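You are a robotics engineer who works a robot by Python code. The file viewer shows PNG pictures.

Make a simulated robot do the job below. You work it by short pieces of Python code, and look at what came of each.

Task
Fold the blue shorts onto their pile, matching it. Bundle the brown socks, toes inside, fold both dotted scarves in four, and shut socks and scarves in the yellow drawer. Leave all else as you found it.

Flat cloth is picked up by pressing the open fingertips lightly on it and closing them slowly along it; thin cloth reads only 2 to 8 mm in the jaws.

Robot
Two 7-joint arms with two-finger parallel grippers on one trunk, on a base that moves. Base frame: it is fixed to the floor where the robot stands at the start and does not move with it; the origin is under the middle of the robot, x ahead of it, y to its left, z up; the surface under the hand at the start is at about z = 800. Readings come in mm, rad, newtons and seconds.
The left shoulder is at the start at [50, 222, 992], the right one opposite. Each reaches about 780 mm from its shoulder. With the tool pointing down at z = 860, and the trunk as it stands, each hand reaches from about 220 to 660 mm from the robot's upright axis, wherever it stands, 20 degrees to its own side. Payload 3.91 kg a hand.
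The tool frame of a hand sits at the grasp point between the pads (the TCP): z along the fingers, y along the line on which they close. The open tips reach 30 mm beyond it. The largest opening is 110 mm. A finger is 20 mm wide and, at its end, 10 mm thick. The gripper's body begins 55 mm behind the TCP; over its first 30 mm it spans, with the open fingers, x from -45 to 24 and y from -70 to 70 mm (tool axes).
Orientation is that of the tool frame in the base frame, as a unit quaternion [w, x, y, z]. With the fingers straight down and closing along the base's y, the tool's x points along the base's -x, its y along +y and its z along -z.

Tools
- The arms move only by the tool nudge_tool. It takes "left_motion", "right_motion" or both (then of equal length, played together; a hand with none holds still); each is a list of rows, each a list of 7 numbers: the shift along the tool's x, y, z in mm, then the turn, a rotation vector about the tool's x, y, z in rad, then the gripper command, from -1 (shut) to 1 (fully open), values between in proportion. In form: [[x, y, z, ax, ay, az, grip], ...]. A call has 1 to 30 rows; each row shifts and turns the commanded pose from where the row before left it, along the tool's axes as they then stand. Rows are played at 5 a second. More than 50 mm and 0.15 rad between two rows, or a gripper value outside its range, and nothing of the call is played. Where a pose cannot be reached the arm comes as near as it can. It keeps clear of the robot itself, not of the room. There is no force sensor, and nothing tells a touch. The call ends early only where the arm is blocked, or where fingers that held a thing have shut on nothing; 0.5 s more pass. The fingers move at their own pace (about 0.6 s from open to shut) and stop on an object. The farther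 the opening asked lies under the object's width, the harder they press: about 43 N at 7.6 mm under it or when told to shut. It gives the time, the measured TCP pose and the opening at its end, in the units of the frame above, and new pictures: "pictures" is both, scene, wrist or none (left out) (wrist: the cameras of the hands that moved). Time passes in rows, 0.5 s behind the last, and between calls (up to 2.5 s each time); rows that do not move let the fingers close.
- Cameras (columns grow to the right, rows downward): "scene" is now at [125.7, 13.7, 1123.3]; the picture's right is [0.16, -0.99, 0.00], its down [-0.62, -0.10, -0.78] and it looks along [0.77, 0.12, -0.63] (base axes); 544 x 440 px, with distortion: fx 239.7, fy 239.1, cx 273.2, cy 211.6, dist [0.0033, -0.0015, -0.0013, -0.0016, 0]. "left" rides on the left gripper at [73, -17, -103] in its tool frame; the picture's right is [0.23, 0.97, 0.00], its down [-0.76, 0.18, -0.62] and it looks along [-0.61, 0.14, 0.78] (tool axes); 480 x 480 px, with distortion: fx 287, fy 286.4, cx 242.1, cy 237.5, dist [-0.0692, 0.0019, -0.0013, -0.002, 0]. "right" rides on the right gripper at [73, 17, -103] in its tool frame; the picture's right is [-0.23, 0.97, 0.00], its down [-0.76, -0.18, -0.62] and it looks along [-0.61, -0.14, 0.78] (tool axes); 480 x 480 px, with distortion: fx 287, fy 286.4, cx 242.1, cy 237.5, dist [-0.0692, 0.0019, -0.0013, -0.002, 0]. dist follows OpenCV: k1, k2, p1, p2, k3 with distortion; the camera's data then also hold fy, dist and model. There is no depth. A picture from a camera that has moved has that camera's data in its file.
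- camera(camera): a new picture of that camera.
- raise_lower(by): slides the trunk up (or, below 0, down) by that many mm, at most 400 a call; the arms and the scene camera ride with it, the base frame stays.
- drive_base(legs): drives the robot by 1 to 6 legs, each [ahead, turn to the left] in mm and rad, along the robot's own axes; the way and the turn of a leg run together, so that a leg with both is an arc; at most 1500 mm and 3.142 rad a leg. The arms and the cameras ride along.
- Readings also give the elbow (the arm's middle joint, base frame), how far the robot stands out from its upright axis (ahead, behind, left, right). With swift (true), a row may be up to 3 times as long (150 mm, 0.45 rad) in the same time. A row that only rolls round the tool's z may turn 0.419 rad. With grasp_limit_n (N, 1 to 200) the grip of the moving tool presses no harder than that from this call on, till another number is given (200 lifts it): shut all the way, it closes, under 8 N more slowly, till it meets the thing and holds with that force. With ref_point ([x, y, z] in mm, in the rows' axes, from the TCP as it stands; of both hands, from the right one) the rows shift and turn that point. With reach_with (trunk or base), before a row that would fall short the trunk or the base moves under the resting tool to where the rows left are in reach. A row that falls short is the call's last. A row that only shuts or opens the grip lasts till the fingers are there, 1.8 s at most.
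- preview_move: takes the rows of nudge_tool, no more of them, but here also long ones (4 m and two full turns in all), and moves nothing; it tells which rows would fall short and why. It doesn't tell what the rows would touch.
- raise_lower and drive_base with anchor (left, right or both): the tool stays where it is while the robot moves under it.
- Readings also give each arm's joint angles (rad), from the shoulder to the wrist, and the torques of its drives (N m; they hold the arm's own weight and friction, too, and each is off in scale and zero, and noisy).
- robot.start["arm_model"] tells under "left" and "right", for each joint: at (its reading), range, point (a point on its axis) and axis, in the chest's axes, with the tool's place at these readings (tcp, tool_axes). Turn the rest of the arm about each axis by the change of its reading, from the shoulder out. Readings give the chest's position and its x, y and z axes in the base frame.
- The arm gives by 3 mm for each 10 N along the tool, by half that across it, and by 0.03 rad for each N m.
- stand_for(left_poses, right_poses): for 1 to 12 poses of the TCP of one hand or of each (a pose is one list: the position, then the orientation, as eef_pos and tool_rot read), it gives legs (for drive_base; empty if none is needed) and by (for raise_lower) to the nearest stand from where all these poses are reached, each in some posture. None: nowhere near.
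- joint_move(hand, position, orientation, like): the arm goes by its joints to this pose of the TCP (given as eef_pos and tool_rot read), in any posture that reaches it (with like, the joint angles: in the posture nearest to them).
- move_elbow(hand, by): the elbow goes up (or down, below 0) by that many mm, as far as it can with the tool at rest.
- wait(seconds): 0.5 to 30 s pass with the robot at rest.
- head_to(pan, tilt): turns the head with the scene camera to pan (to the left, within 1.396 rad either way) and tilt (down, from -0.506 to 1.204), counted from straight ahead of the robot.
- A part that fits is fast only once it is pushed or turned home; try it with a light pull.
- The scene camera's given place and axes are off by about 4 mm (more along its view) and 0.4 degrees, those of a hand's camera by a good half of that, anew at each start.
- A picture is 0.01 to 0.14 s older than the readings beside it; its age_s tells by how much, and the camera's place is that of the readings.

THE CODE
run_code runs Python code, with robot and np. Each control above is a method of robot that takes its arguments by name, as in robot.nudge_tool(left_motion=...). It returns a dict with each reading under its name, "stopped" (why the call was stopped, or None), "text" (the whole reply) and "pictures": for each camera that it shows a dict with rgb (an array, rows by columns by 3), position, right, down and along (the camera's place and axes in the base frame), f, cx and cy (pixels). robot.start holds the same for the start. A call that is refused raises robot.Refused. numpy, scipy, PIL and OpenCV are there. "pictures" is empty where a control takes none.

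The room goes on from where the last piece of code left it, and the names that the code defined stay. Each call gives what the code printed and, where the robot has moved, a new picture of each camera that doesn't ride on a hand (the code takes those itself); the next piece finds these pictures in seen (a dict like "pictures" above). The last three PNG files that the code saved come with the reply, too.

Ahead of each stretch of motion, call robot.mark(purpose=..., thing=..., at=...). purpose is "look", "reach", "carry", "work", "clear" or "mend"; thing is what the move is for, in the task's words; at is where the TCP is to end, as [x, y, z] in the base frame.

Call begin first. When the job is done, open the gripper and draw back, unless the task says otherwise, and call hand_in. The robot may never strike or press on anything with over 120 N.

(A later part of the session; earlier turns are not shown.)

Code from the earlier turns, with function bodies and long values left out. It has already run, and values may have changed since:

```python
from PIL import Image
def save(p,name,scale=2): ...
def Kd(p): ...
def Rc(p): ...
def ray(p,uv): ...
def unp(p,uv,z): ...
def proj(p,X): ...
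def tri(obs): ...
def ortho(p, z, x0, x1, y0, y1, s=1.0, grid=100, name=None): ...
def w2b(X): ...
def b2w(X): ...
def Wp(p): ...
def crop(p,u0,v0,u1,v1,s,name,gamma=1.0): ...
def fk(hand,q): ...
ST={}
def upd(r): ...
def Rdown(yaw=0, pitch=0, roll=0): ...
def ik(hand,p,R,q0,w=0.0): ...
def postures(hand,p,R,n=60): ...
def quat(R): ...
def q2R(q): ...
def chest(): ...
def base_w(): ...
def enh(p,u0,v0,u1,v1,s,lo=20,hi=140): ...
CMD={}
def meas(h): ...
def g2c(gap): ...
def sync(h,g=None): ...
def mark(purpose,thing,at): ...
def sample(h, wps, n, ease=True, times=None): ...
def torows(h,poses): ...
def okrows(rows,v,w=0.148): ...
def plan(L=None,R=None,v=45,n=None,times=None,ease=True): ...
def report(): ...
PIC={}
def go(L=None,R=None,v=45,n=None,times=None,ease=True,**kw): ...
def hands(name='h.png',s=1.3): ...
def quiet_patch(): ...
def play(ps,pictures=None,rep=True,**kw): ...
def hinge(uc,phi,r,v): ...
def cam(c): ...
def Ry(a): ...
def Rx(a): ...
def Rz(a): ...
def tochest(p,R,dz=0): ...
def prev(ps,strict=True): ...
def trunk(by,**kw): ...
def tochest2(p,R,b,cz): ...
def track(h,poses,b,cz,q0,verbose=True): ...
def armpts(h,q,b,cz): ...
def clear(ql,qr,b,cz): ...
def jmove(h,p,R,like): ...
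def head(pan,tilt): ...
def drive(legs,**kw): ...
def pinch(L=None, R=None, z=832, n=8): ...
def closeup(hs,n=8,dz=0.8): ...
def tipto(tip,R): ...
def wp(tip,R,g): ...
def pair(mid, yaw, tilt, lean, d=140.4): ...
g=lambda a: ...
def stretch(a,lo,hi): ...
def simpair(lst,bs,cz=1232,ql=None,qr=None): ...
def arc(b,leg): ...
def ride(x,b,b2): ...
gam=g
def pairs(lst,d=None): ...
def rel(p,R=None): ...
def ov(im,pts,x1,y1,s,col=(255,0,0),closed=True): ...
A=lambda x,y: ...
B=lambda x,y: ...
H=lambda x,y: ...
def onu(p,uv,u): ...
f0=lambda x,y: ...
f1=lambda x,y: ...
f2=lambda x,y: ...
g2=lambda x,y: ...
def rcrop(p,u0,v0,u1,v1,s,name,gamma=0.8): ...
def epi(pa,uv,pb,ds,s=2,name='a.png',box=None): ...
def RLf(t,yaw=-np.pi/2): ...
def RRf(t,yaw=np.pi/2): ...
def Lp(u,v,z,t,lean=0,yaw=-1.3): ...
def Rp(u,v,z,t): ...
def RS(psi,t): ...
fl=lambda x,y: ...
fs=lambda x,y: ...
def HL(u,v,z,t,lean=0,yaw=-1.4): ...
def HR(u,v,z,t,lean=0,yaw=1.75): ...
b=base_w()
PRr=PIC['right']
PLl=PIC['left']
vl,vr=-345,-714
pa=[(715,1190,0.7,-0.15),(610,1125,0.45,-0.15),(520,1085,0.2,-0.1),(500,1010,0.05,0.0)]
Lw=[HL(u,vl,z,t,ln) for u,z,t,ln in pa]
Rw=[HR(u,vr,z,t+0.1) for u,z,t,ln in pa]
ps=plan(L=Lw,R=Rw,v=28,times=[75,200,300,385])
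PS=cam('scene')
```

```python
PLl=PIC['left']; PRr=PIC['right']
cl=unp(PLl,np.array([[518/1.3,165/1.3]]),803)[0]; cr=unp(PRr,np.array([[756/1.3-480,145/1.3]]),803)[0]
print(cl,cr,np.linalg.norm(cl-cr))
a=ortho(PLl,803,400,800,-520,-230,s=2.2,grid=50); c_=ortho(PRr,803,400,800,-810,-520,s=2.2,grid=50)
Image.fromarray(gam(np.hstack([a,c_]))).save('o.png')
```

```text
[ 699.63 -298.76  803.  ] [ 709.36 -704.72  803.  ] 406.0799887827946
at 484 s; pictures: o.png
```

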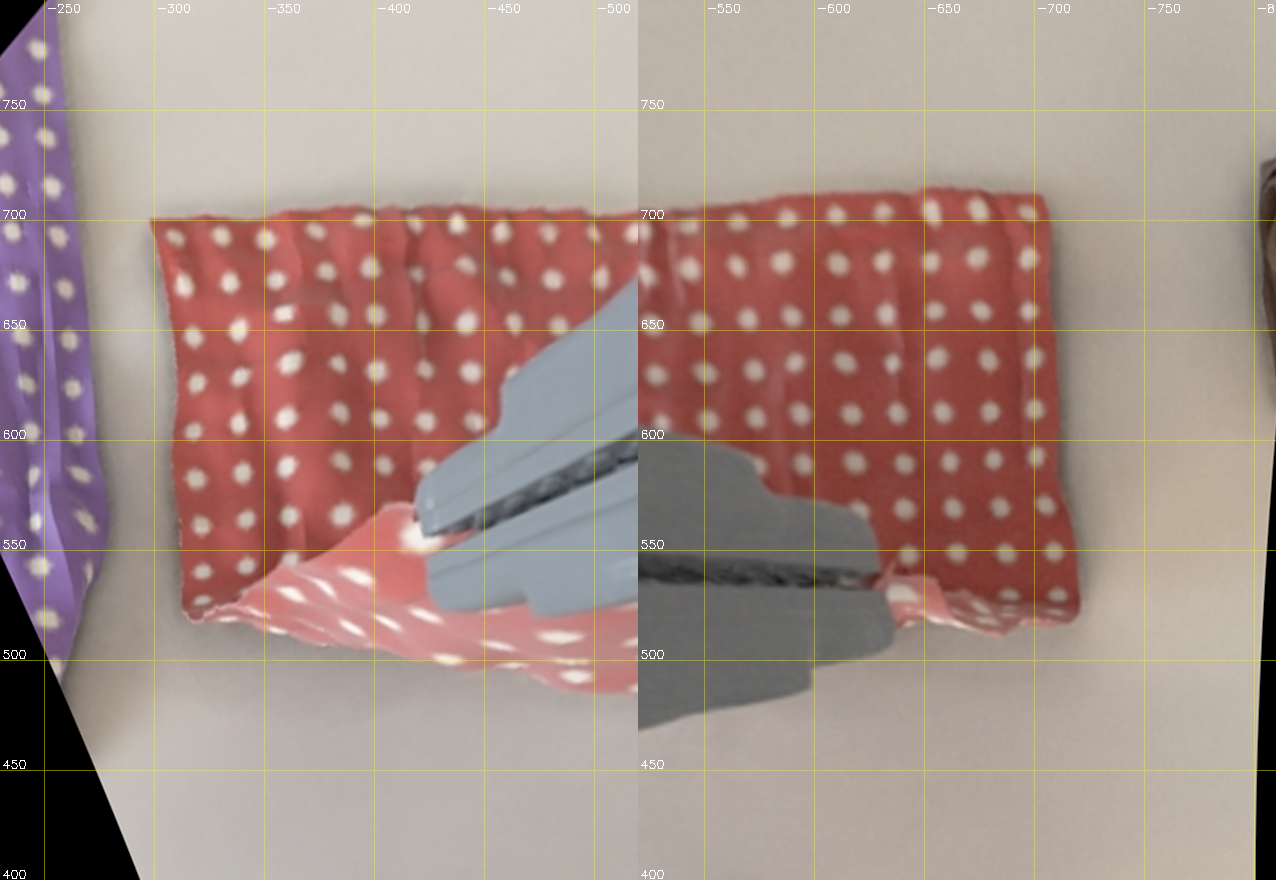

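```python
mark('work','dotted scarf (red)',[684,-500,842])
Lw=[HL(540,-335,975,0.0),HL(590,-328,935,-0.05)]; Rw=[HR(545,-706,975,0.05),HR(597,-699,935,0.0)]
ps=plan(L=Lw,R=Rw,v=28); prev(ps); play(ps,rep=False)
C0={h:list(CMD[h]) for h in CMD}
trunk(-130,anchor='both')
Lw=[HL(648,-320,875,-0.15),HL(678,-315,812,-0.25)]; Rw=[HR(658,-692,875,0.03),HR(690,-687,812,0.05)]
_=track('right',[w[:2] for w in Rw],base_w(),ST['chest position'][2],ST['right_joint angles'])
ps=plan(L=Lw,R=Rw,v=24); prev(ps); play(ps)
PS=cam('scene'); save(PS,'s.png',2); hands('h.png')
a=ortho(PIC['left'],804,450,760,-440,-230,s=2.8,grid=50); c_=ortho(PIC['right'],804,450,760,-780,-570,s=2.8,grid=50)
Image.fromarray(gam(np.hstack([a,c_]))).save('o.png')
```

```text
7 rows: every row is in reach
left [ 591.4 -328.1  965.4] err [0. 0. 0.] rot err 0.000 gap 1.8 q [ 2.03  0.91 -1.92  2.06  1.87 -1.46  0.09] elb [ 558.  -44. 1182.]
right [ 596.6 -699.2  966. ] err [0. 0. 0.] rot err 0.000 gap 1.8 q [ 1.66  0.51 -1.52  1.36  1.63 -1.67 -1.28] elb [ 331. -810. 1126.]
base [ 172.65 -365.06   -0.4 ] chest z 1101.0 t 488.4
right [ 657. -692.  905.] [ 1.56  0.31 -1.57  1.03  1.55 -1.53 -1.42] m 0.47 e 0.0 0.00 elb [ 373. -766. 1098.] wr [ 651. -692. 1095.]
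right [ 689. -687.  842.] [ 1.45  0.15 -1.6   0.75  1.51 -1.41 -1.54] m 0.55 e 0.0 0.00 elb [ 395. -727. 1066.] wr [ 679. -687. 1032.]
9 rows: every row is in reach
left [ 685.1 -315.7  842.8] err [-0.3 -0.7  1.7] rot err 0.003 gap 1.8 q [ 1.69  0.79 -2.    1.51  1.91 -1.36 -0.38] elb [ 587.  -84. 1118.]
right [ 688.  -686.5  841.2] err [-0.5  0.5 -0.8] rot err 0.008 gap 1.8 q [ 1.44  0.14 -1.56  0.74  1.48 -1.43 -1.55] elb [ 396. -723. 1061.]
base [ 172.63 -364.96   -0.4 ] chest z 1099.5 t 490.5
at 491 s; pictures: scene, s.png, h.png, o.png
```

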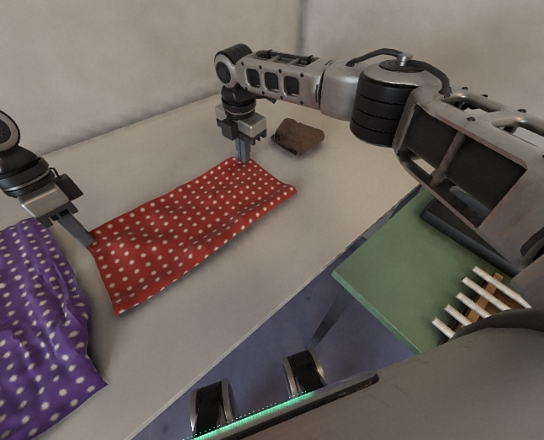

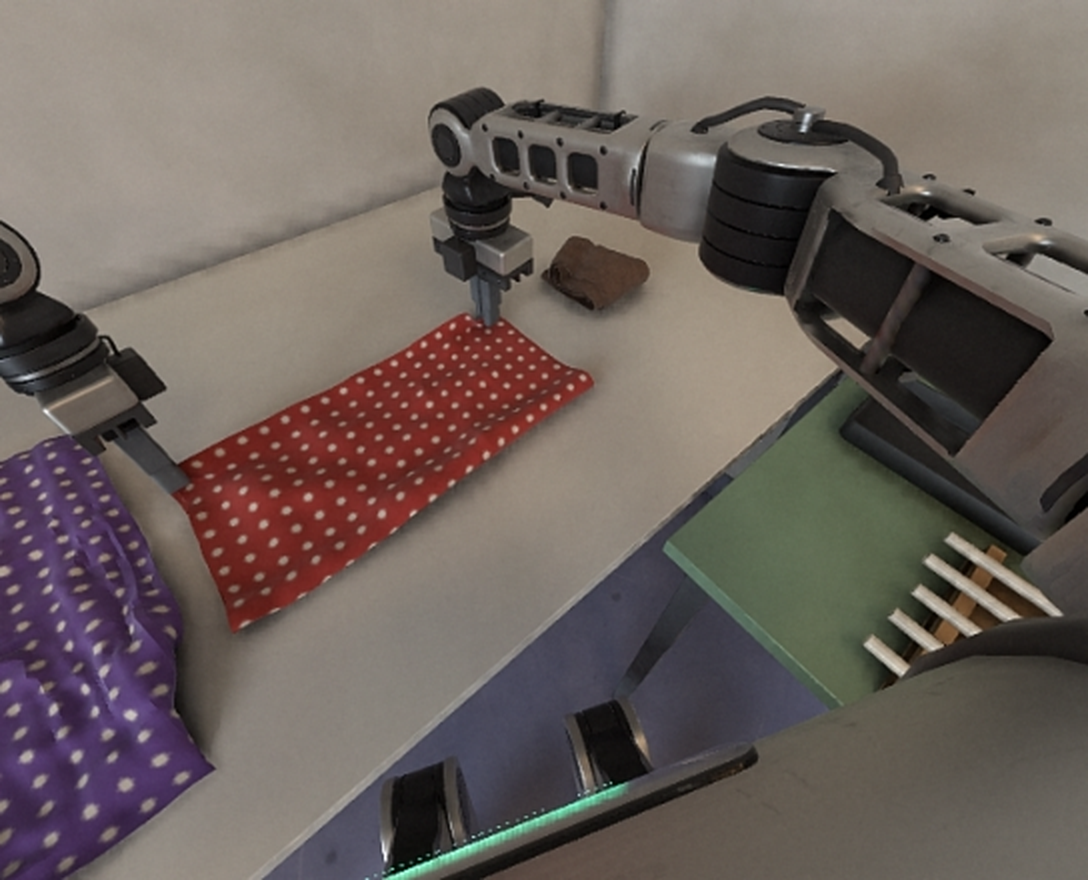

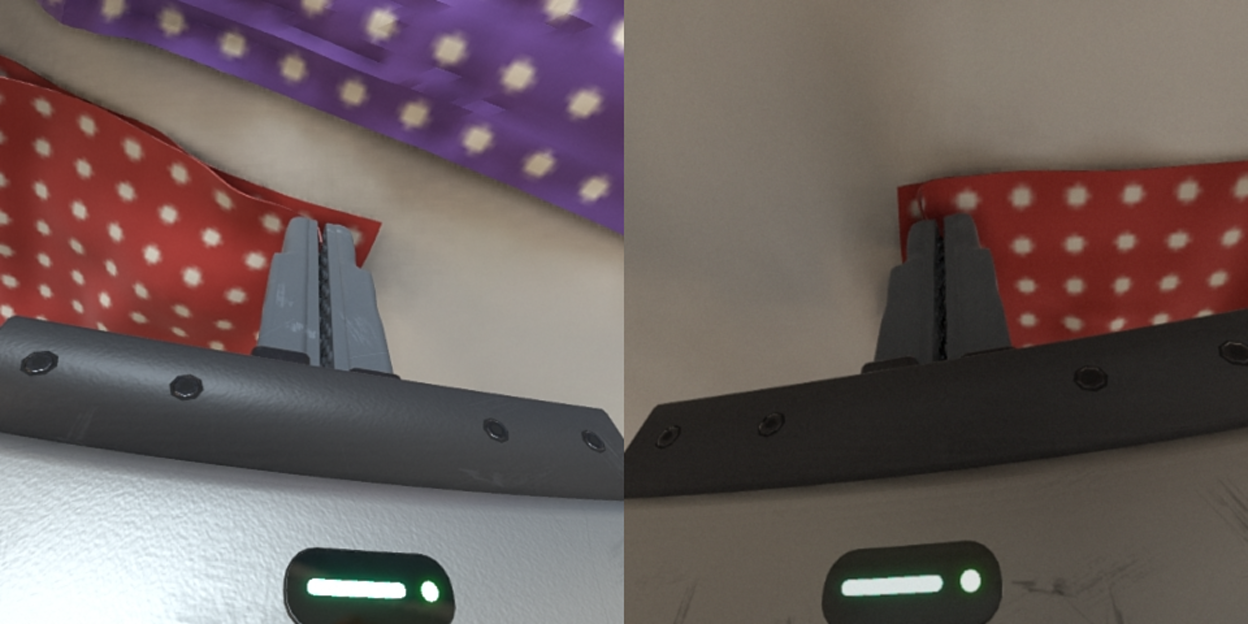

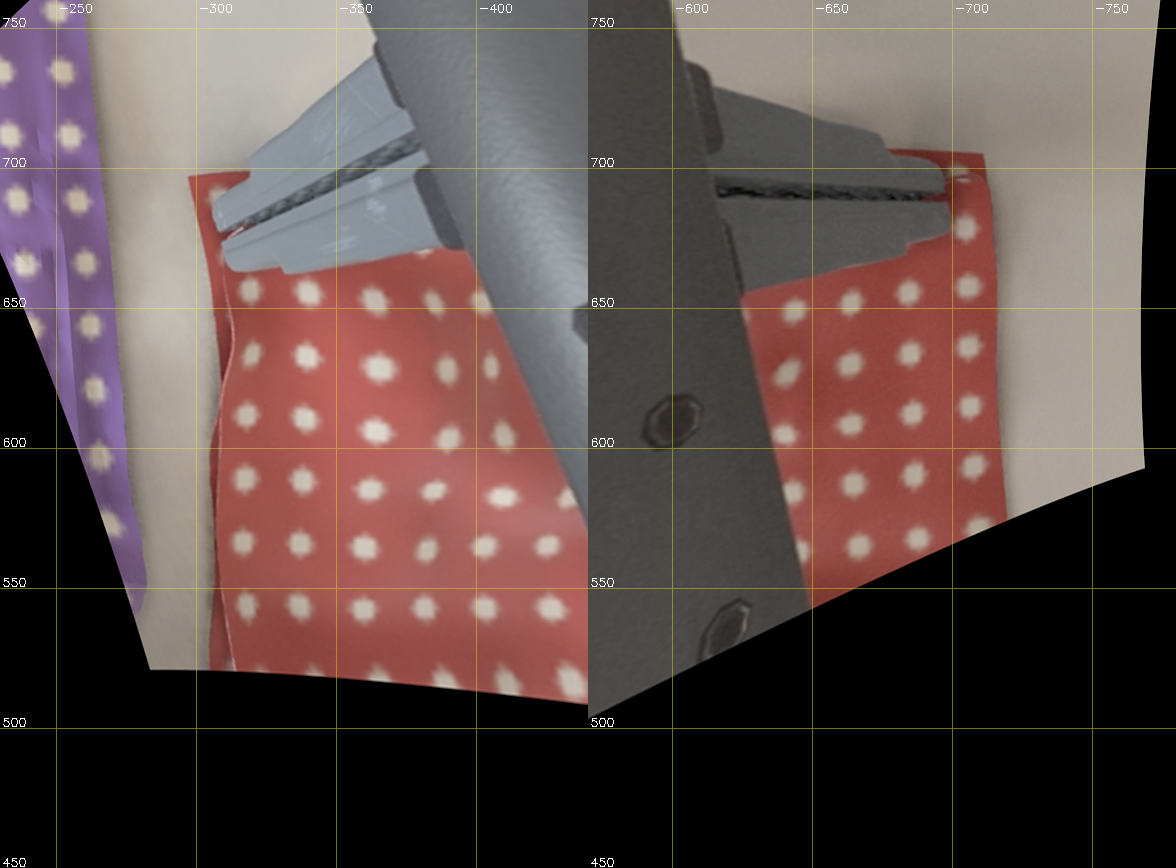

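```python
b=base_w(); cz=ST['chest position'][2]
print('knees',[unp(PS,np.array([uv]),zz)[0].round() for uv in ([300,355.],[207,383.]) for zz in (380,450)])
def PFar(p,tv,tu,g=None,yaw=0): return wp(p,Rz(yaw)@Rx(-tv)@Ry(-tu)@Rdown(-np.pi+1e-3),g)
def PNear(p,tv,tu,g=None,yaw=0): return wp(p,Rz(yaw)@Rx(-tv)@Ry(-tu)@Rdown(0),g)
seq=[(-318,802,0.05,0),(-360,900,0.0,0.05),(-500,975,0.1,0.15),(-630,900,0.25,0.25),(-690,815,0.35,0.3)]
ql=ST['left_joint angles']; qr=ST['right_joint angles']
ql=track('left',[wp([680,-315,860],Rdown(-2.3),None)[:2]],b,cz,ql)[0]
qr=track('right',[wp([600,-520,900],Rdown(0.9),None)[:2]],b,cz,qr)[0]
for v_,z_,tv,tu in seq:
    ql=track('left',[PFar([682,v_,z_],tv,tu)[:2]],b,cz,ql)[0]; qr=track('right',[PNear([528,v_-10,z_],tv,tu)[:2]],b,cz,qr)[0]
    print('   clear',round(clear(ql,qr,b,cz)))
```

```text
knees [array([ 299., -561.,  380.]), array([ 297., -550.,  450.]), array([ 419., -313.,  380.]), array([ 406., -322.,  450.])]
left [ 680. -315.  890.] [ 1.82  0.89 -1.96  1.78  1.69 -1.35 -1.05] m 0.60 e 0.0 0.00 elb [ 572.  -55. 1142.] wr [ 680. -315. 1080.]
right [ 600. -520.  930.] [ 1.59  0.14 -1.53  1.4   1.58 -1.62 -0.04] m 0.39 e 0.0 0.00 elb [ 398. -725. 1106.] wr [ 600. -520. 1120.]
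left [ 682. -317.  832.] [ 1.69  0.89 -1.99  1.75  1.61 -1.19 -1.9 ] m 0.57 e 0.0 0.00 elb [ 576.  -56. 1116.] wr [ 682. -307. 1022.]
right [ 528. -327.  832.] [ 1.37 -0.33 -1.66  1.32  1.38 -1.55  1.27] m 0.07 e 0.0 0.00 elb [ 426. -586. 1044.] wr [ 528. -317. 1022.]
   clear 54
left [ 681. -360.  930.] [ 1.87  0.76 -1.91  1.74  1.72 -1.4  -1.81] m 0.61 e 0.0 0.00 elb [ 582.  -89. 1161.] wr [ 671. -360. 1120.]
right [ 527. -370.  930.] [ 1.53 -0.15 -1.47  1.57  1.48 -1.67  1.31] m 0.25 e 0.0 0.00 elb [ 426. -642. 1089.] wr [ 517. -370. 1120.]
   clear 57
left [ 678. -497. 1005.] [ 1.93  0.38 -1.79  1.45  1.78 -1.41 -1.7 ] m 0.59 e 0.0 0.00 elb [ 587. -197. 1196.] wr [ 649. -478. 1191.]
right [ 524. -507. 1005.] [ 1.66  0.23 -1.36  1.84  1.54 -1.81  1.19] m 0.20 e 0.0 0.00 elb [ 383. -747. 1131.] wr [ 495. -488. 1191.]
   clear 57
left [ 675. -623.  928.] [ 1.75  0.05 -1.84  1.16  1.6  -1.14 -1.58] m 0.46 e 0.0 0.00 elb [ 575. -297. 1148.] wr [ 628. -577. 1107.]
right [ 521. -633.  928.] [ 1.57  0.59 -1.54  2.04  1.24 -1.68  0.99] m 0.33 e 0.0 0.00 elb [ 313. -827. 1099.] wr [ 474. -587. 1107.]
   clear 54
left [ 673. -680.  842.] [ 1.55 -0.14 -1.92  0.9   1.48 -0.92 -1.55] m 0.27 e 0.0 0.00 elb [ 551. -347. 1088.] wr [ 617. -618. 1012.]
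right [ 519. -690.  842.] [ 1.43  0.71 -1.72  2.03  0.92 -1.51  0.94] m 0.49 e 0.0 0.00 elb [ 281. -846. 1064.] wr [ 463. -628. 1012.]
   clear 53
at 491 s; pictures: none, as the robot has not moved
```

```python
mark('reach','dotted scarf (red)',[605,-322,860])
go(L=[(None,None,26)],R=[(None,None,26)],n=1,rep=False)
Lw=[(CMD['left'][0]+[4,0,35],None,None),wp([684,-312,865],Rdown(-2.3),44),PFar([680,-316,835],0.05,0,52)]
Rw=[(CMD['right'][0]+[4,0,35],None,None),wp([590,-520,890],Rdown(0.85),44),PNear([532,-328,835],0.0,0,52)]
ps=plan(L=Lw,R=Rw,v=45,times=[0.5,2,3.5]); prev(ps); play(ps)
PS=cam('scene'); save(PS,'s.png',2); hands('h.png')
a=ortho(PIC['left'],804,460,760,-420,-230,s=3,grid=50); c_=ortho(PIC['right'],804,460,760,-420,-230,s=3,grid=50)
Image.fromarray(gam(np.hstack([a,c_]))).save('o.png')
```

```text
17 rows: every row is in reach
left [ 679.6 -314.9  864.3] err [-0.4 -0.4 -0.7] rot err 0.004 gap 52.8 q [ 1.73  0.92 -1.93  1.79  1.63 -1.28 -1.89] elb [ 571.  -46. 1123.]
right [ 530.5 -328.2  864. ] err [-1.5 -0.2 -1. ] rot err 0.010 gap 51.1 q [ 1.47 -0.3  -1.63  1.37  1.49 -1.53  1.27] elb [ 429. -597. 1070.]
base [ 172.65 -365.06   -0.4 ] chest z 1099.1 t 495.5
at 496 s; pictures: scene, s.png, h.png, o.png
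```

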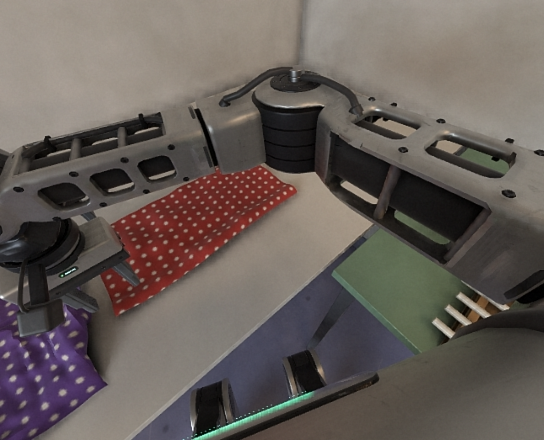

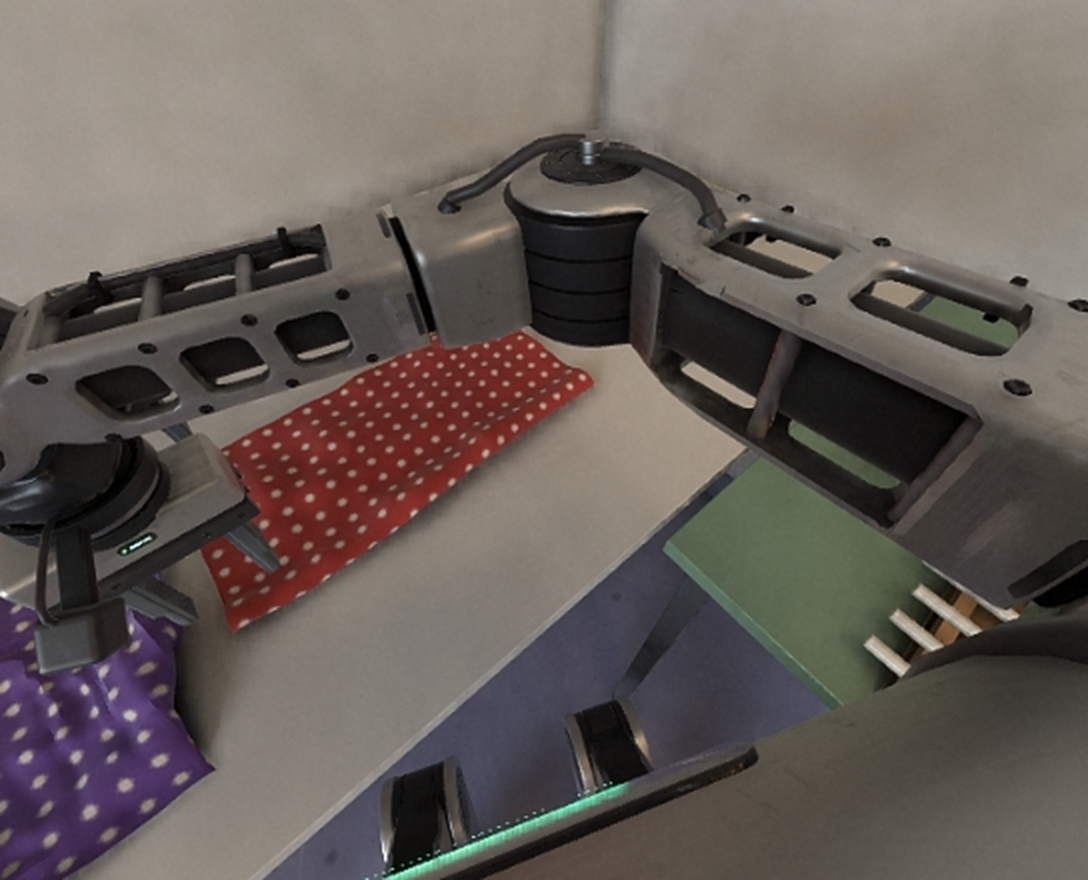

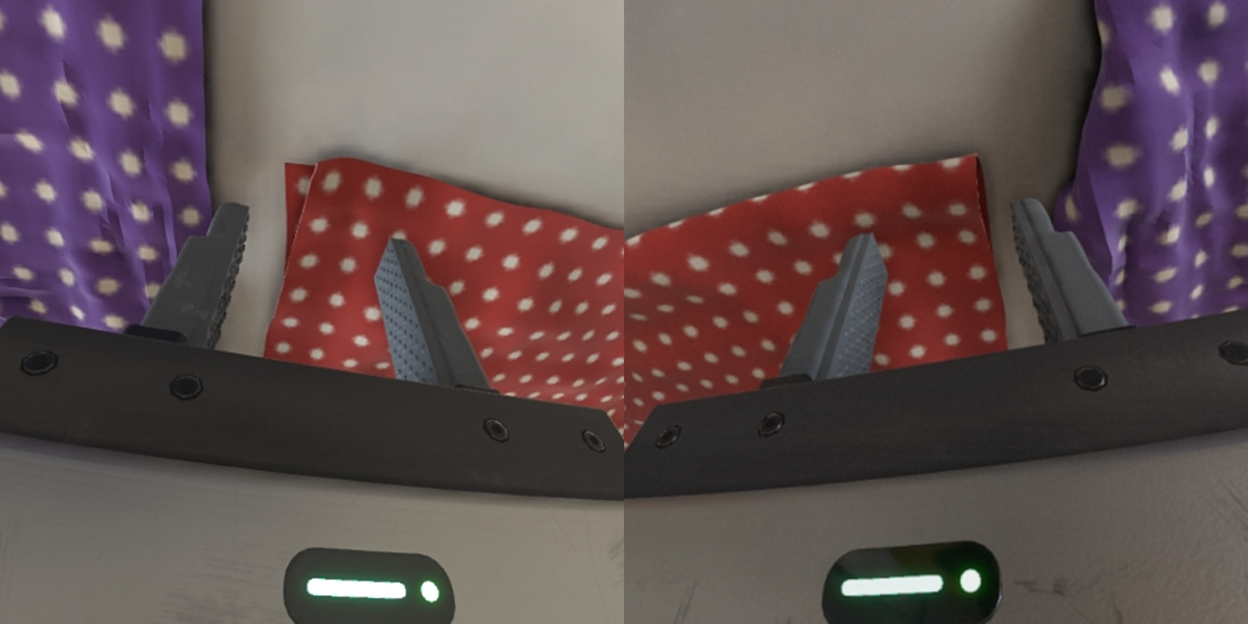

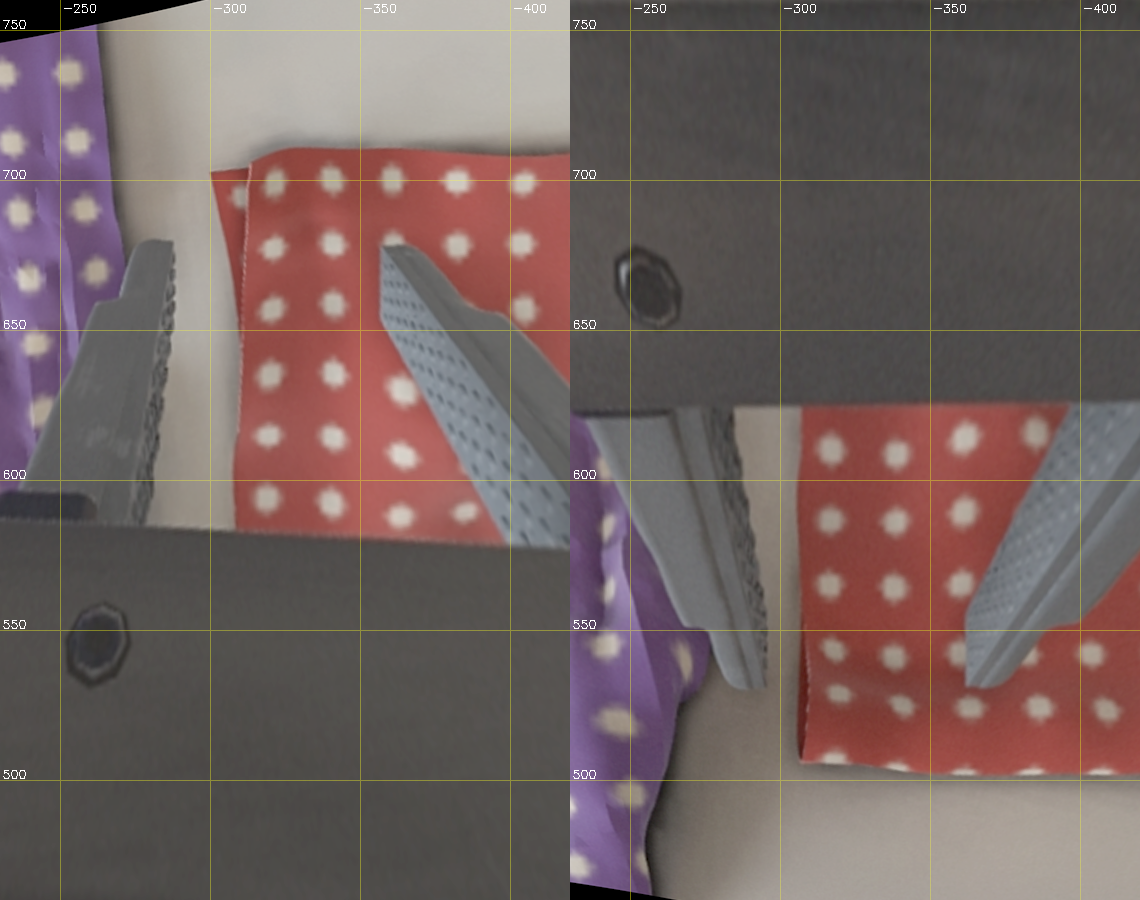

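```python
go(L=[PFar([682,-321,812],0.05,0,42),PFar([682,-321,800],0.05,0,42)],R=[PNear([528,-324,812],0.04,0,42),PNear([528,-324,800],0.04,0,42)],v=14,times=[2,3.3],rep=False)
print({h:(meas(h)[0]-CMD[h][0]).round(1) for h in CMD})
go(L=[PFar([682,-328,800.5],0.03,0,0)],R=[PNear([528,-331,800.5],0.03,0,0)],n=5,ease=False,rep=False)
print(ST['left_finger_gap'],ST['right_finger_gap'])
mark('work','dotted scarf (red)',[605,-675,845])
go(L=[PFar([682,-345,860],0.0,0.03)],R=[PNear([528,-349,860],0.0,0.03)],v=25)
PS=cam('scene'); save(PS,'s.png',2); hands('h.png')
```

```text
{'left': array([-0.7, -0.2,  1.6]), 'right': array([-1.3, -1.4,  1.3])}
1.8 7.3
left [ 680.5 -345.6  889.1] err [-0.6 -0.6 -0.9] rot err 0.004 gap 1.8 q [ 1.78  0.8  -1.92  1.75  1.66 -1.35 -1.82] elb [ 583.  -78. 1138.]
right [ 526.5 -350.4  889.1] err [-0.6 -1.4 -0.9] rot err 0.011 gap 2.1 q [ 1.52 -0.22 -1.59  1.49  1.51 -1.55  1.31] elb [ 428. -622. 1084.]
base [ 172.63 -364.96   -0.4 ] chest z 1097.8 t 499.8
at 500 s; pictures: scene, s.png, h.png
```

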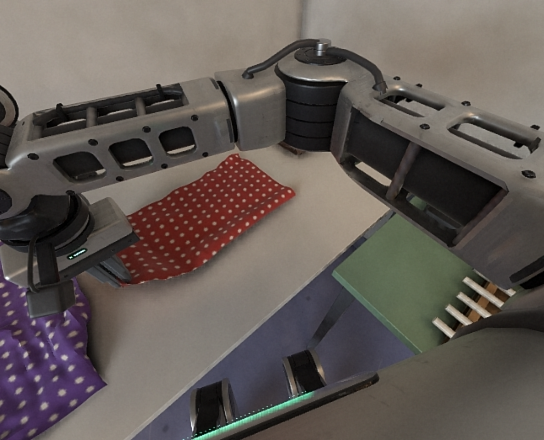

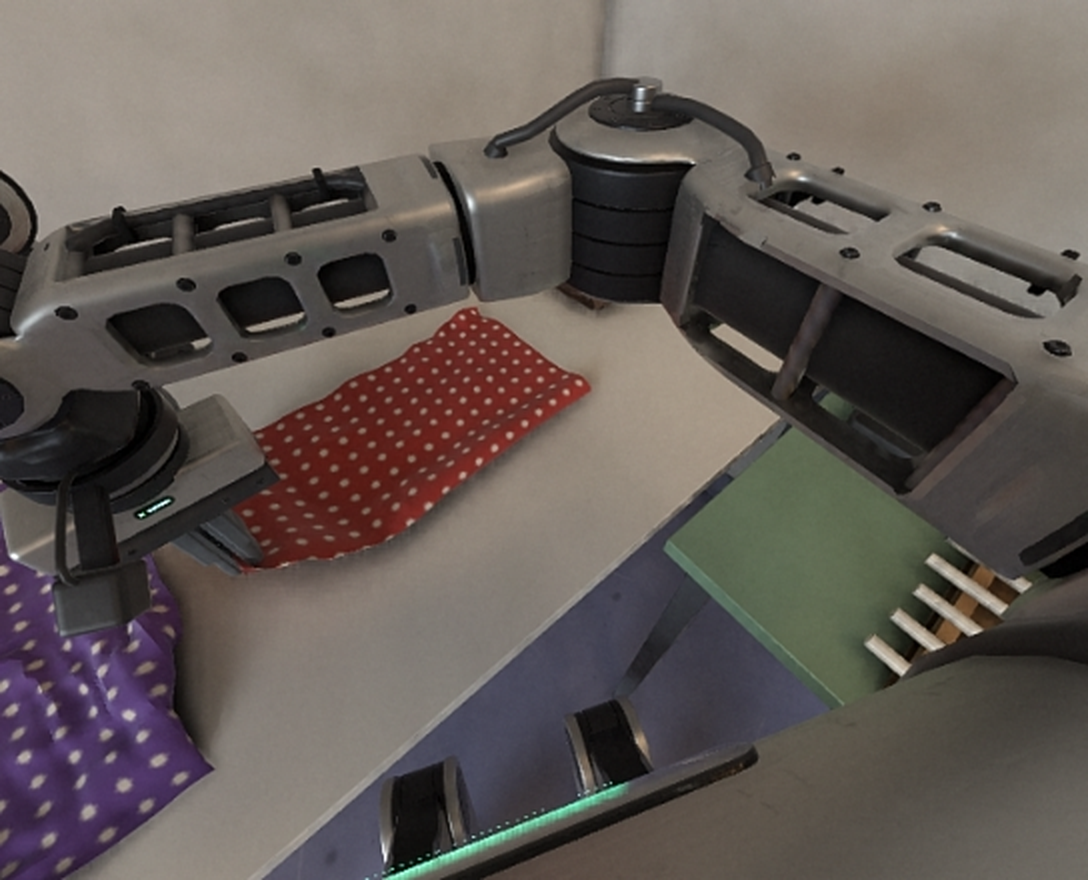

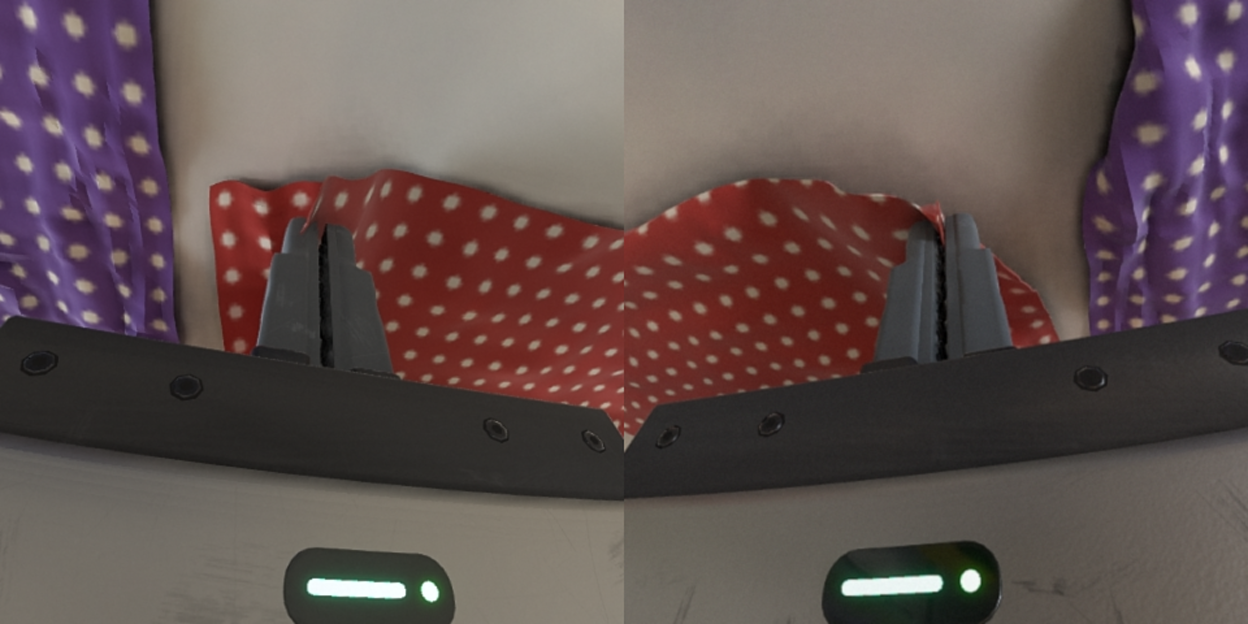

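```python
mark('mend','dotted scarf (red)',[682,-335,831])
go(L=[PFar([682,-340,814],0.03,0)],R=[PNear([528,-338,809],0.0,0.0)],v=25,rep=False)
go(L=[PFar([682,-332,814],0.03,0,54)],n=3,rep=False)
p=cam('left'); crop(p,0,0,480,300,2,'a.png',0.7)
Image.fromarray(gam(ortho(p,803,600,760,-420,-230,s=5,grid=50))).save('o.png')
```

```text
at 502 s; pictures: scene, a.png, o.png
```

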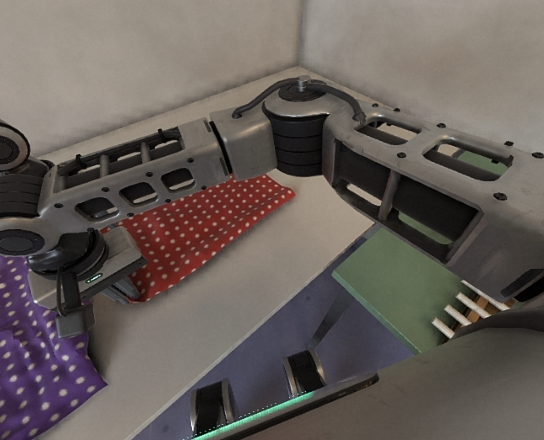

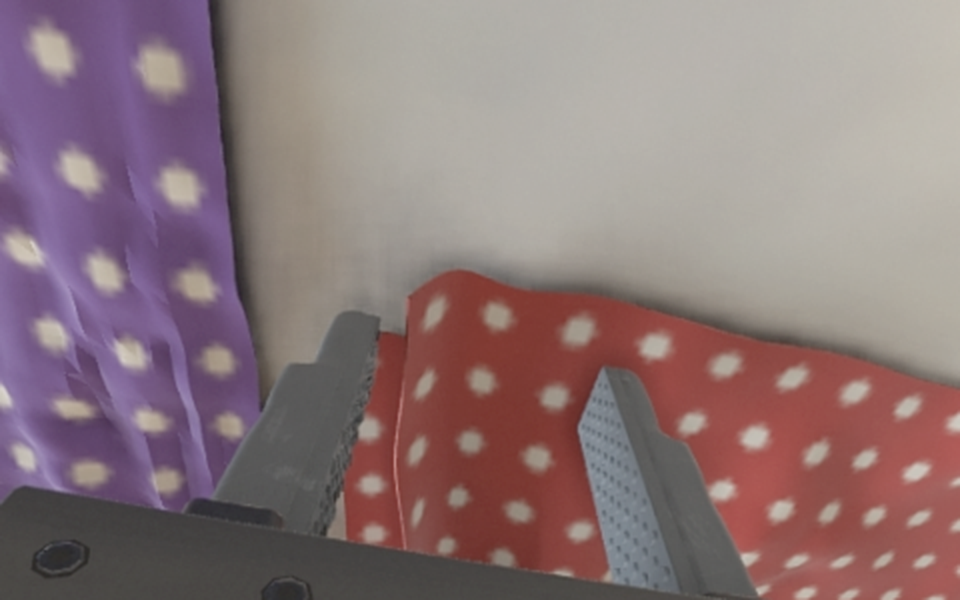

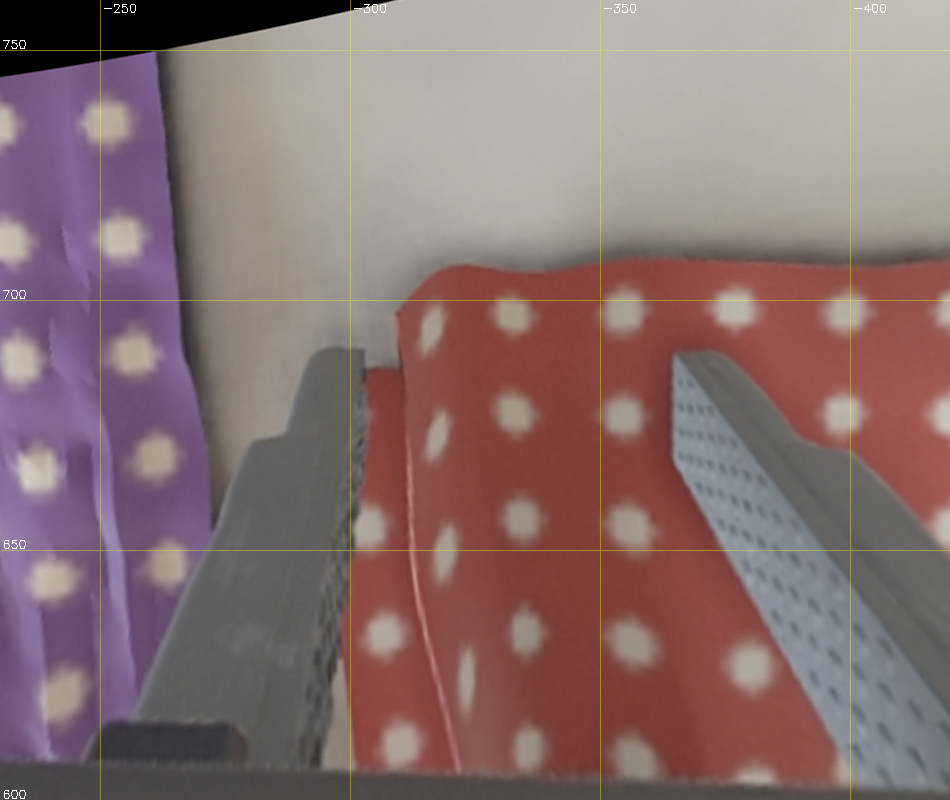

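```python
go(L=[PFar([673,-335,810],0.12,0),PFar([673,-335,803.6],0.12,0)],v=10,rep=False); print((meas('left')[0]-CMD['left'][0]).round(1))
go(L=[PFar([686,-335,803.6],0.12,0),PFar([686,-335,800.5],0.03,0)],n=5,times=[3,5],rep=False); print((meas('left')[0]-CMD['left'][0]).round(1))
p=cam('left'); crop(p,0,0,480,300,2,'a.png',0.7)
go(L=[PFar([686,-342,800.5],0.02,0,0)],n=7,ease=False,rep=False); print(ST['left_finger_gap'],ST['right_finger_gap'])
mark('work','dotted scarf (red)',[605,-675,845])
go(L=[PFar([685,-358,860],0.0,0.03)],R=[PNear([528,-352,860],0.0,0.03)],v=25)
hands('h.png')
```

```text
[ 0.2 -0.3  2.2]
[-0.5 -0.7  2. ]
1.8 2.1
left [ 684. -358.  890.] err [-0.1  0.   0. ] rot err 0.005 gap 1.8 q [ 1.76  0.77 -1.89  1.71  1.66 -1.35 -1.82] elb [ 587.  -89. 1136.]
right [ 526.  -352.8  889.8] err [-1.1 -0.8 -0.2] rot err 0.008 gap 2.1 q [ 1.52 -0.21 -1.59  1.5   1.5  -1.55  1.31] elb [ 428. -625. 1085.]
base [ 172.63 -364.96   -0.4 ] chest z 1098.6 t 507.4
at 507 s; pictures: scene, a.png, h.png
```

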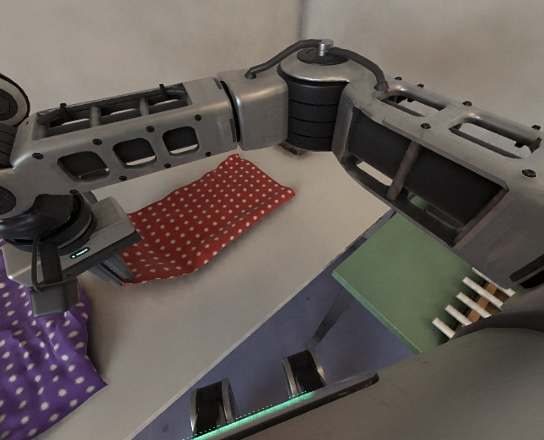

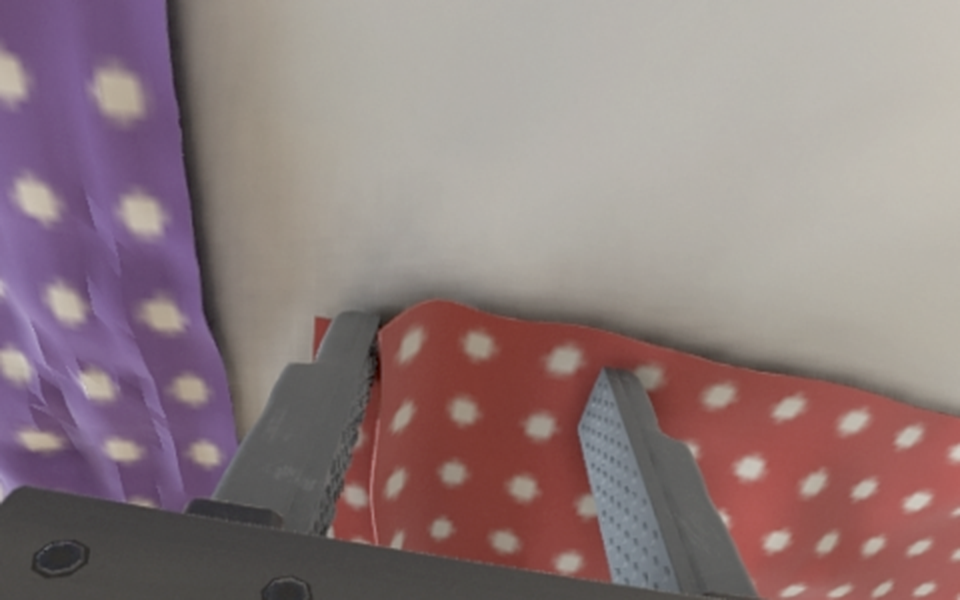

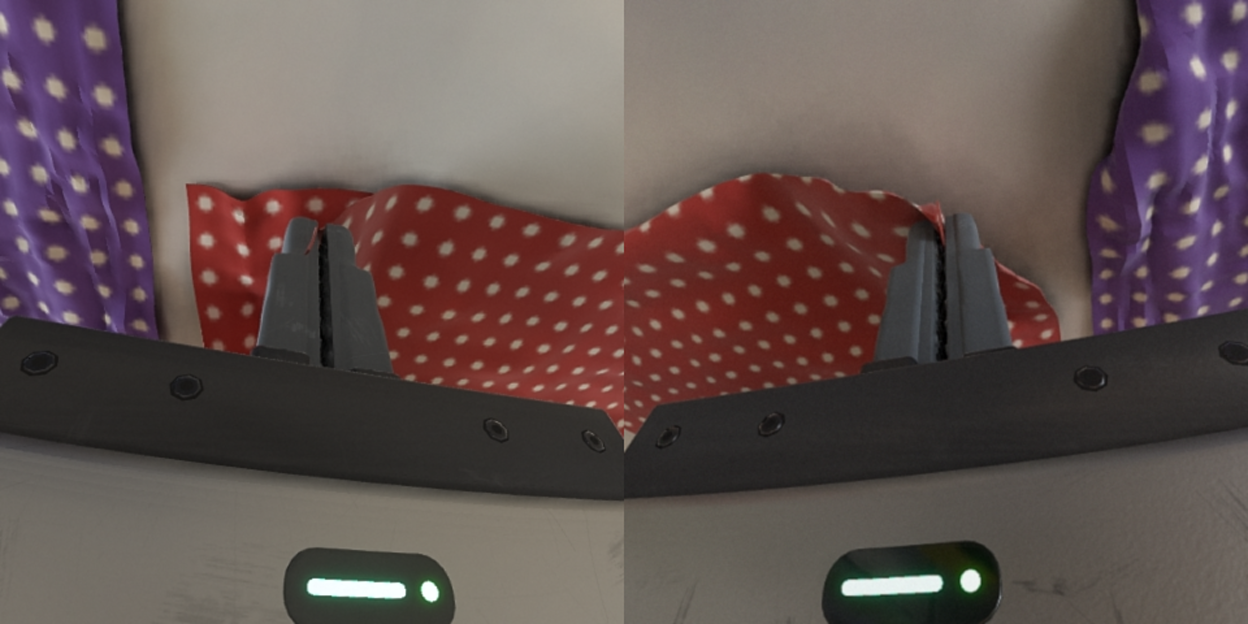

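```python
Image.fromarray(gam(ortho(PIC['left'],803,600,760,-420,-230,s=5,grid=50))).save('o.png')
rcrop(PIC['left'],110,110,360,280,4,'a.png',0.7)
```

```text
at 507 s; pictures: o.png, a.png
```

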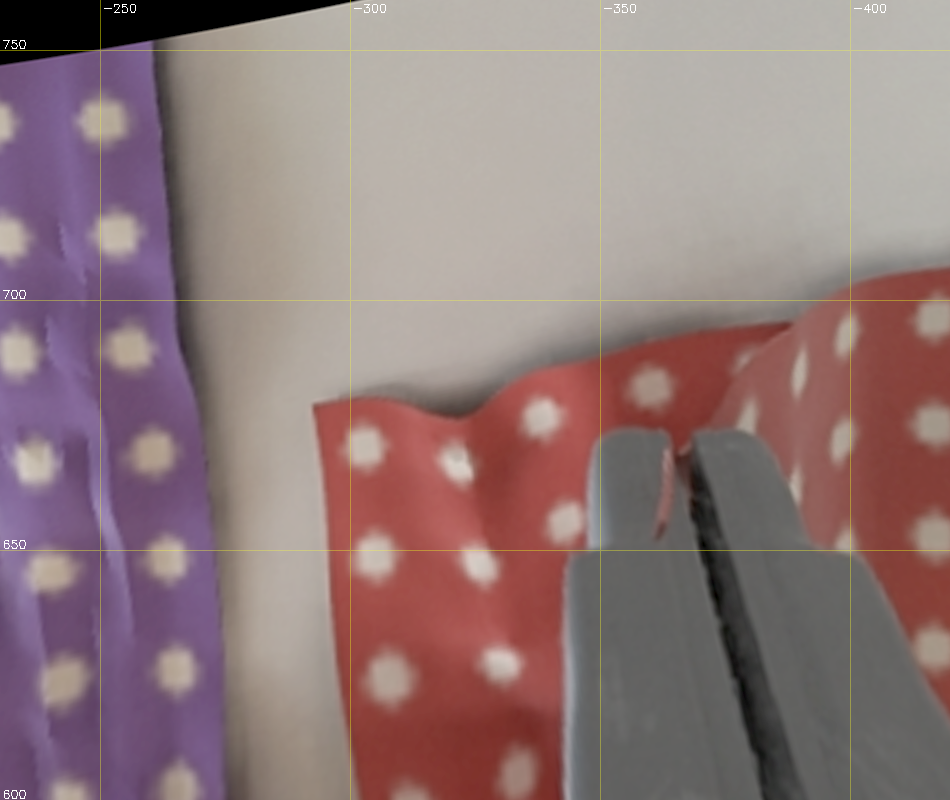

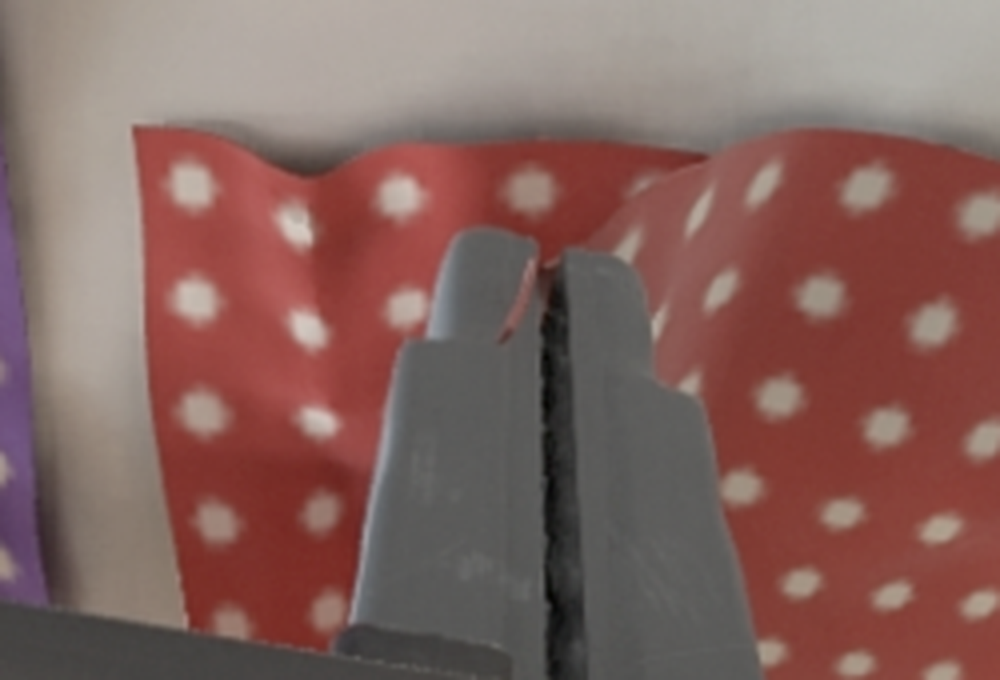

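```python
mark('mend','dotted scarf (red)',[674,-332,831])
go(L=[PFar([684,-306,813],0.02,0)],R=[PNear([529,-321,808],0.0,0.0)],v=25,rep=False)
go(L=[PFar([676,-330,813],0.02,0,46)],n=3,rep=False)
p=cam('left'); crop(p,0,0,480,300,2,'a.png',0.7)
Image.fromarray(gam(ortho(p,803,600,760,-420,-230,s=5,grid=50))).save('o.png')
```

```text
at 510 s; pictures: scene, a.png, o.png
```

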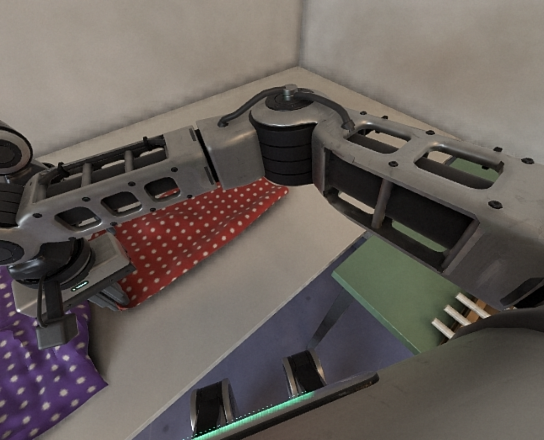

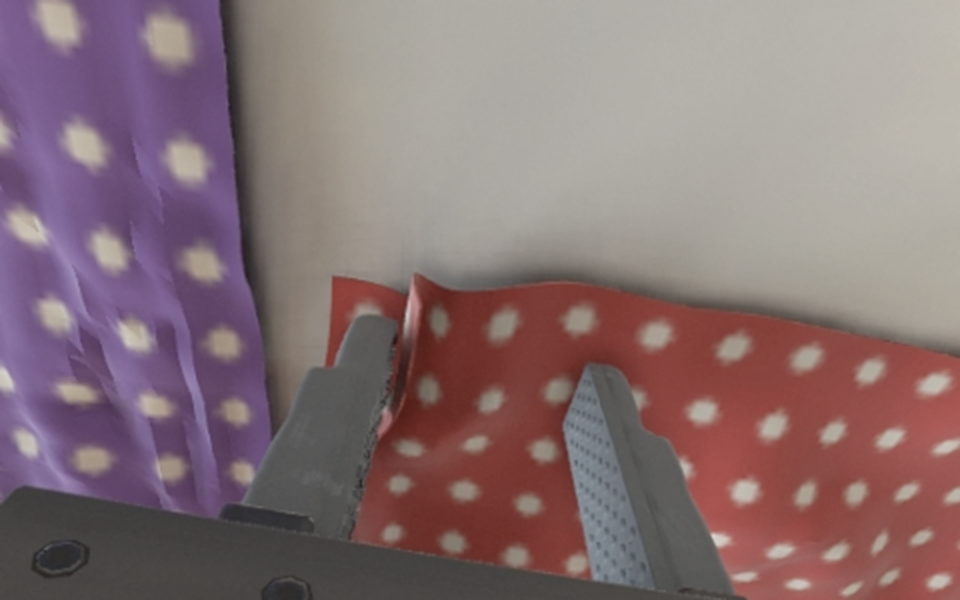

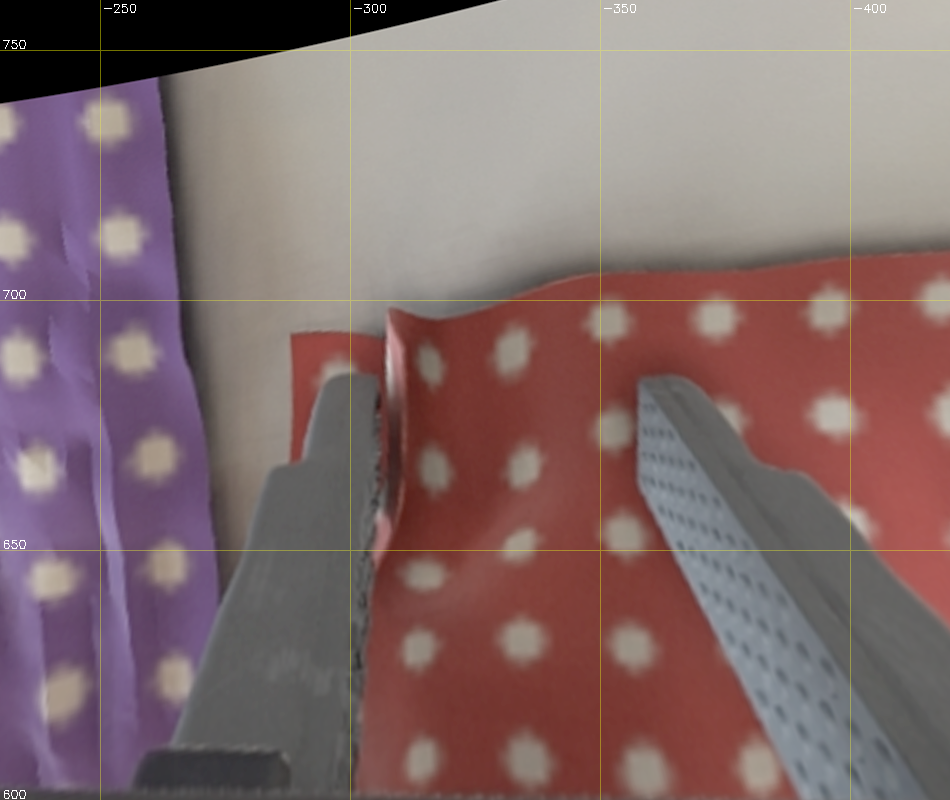

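```python
go(L=[PFar([675,-329,798.8],0.008,0)],n=4,rep=False); print((meas('left')[0]-CMD['left'][0]).round(1))
go(L=[PFar([675,-331,798.8],0.015,0,18)],n=6,ease=False,rep=False); print((meas('left')[0]-CMD['left'][0]).round(1),ST['left_finger_gap'])
p=cam('left'); rcrop(p,110,90,400,280,4,'a.png',0.7)
```

```text
[-0.1 -0.7  2.9]
[-0.1 -0.7  2.9] 17.1
at 512 s; pictures: scene, a.png
```

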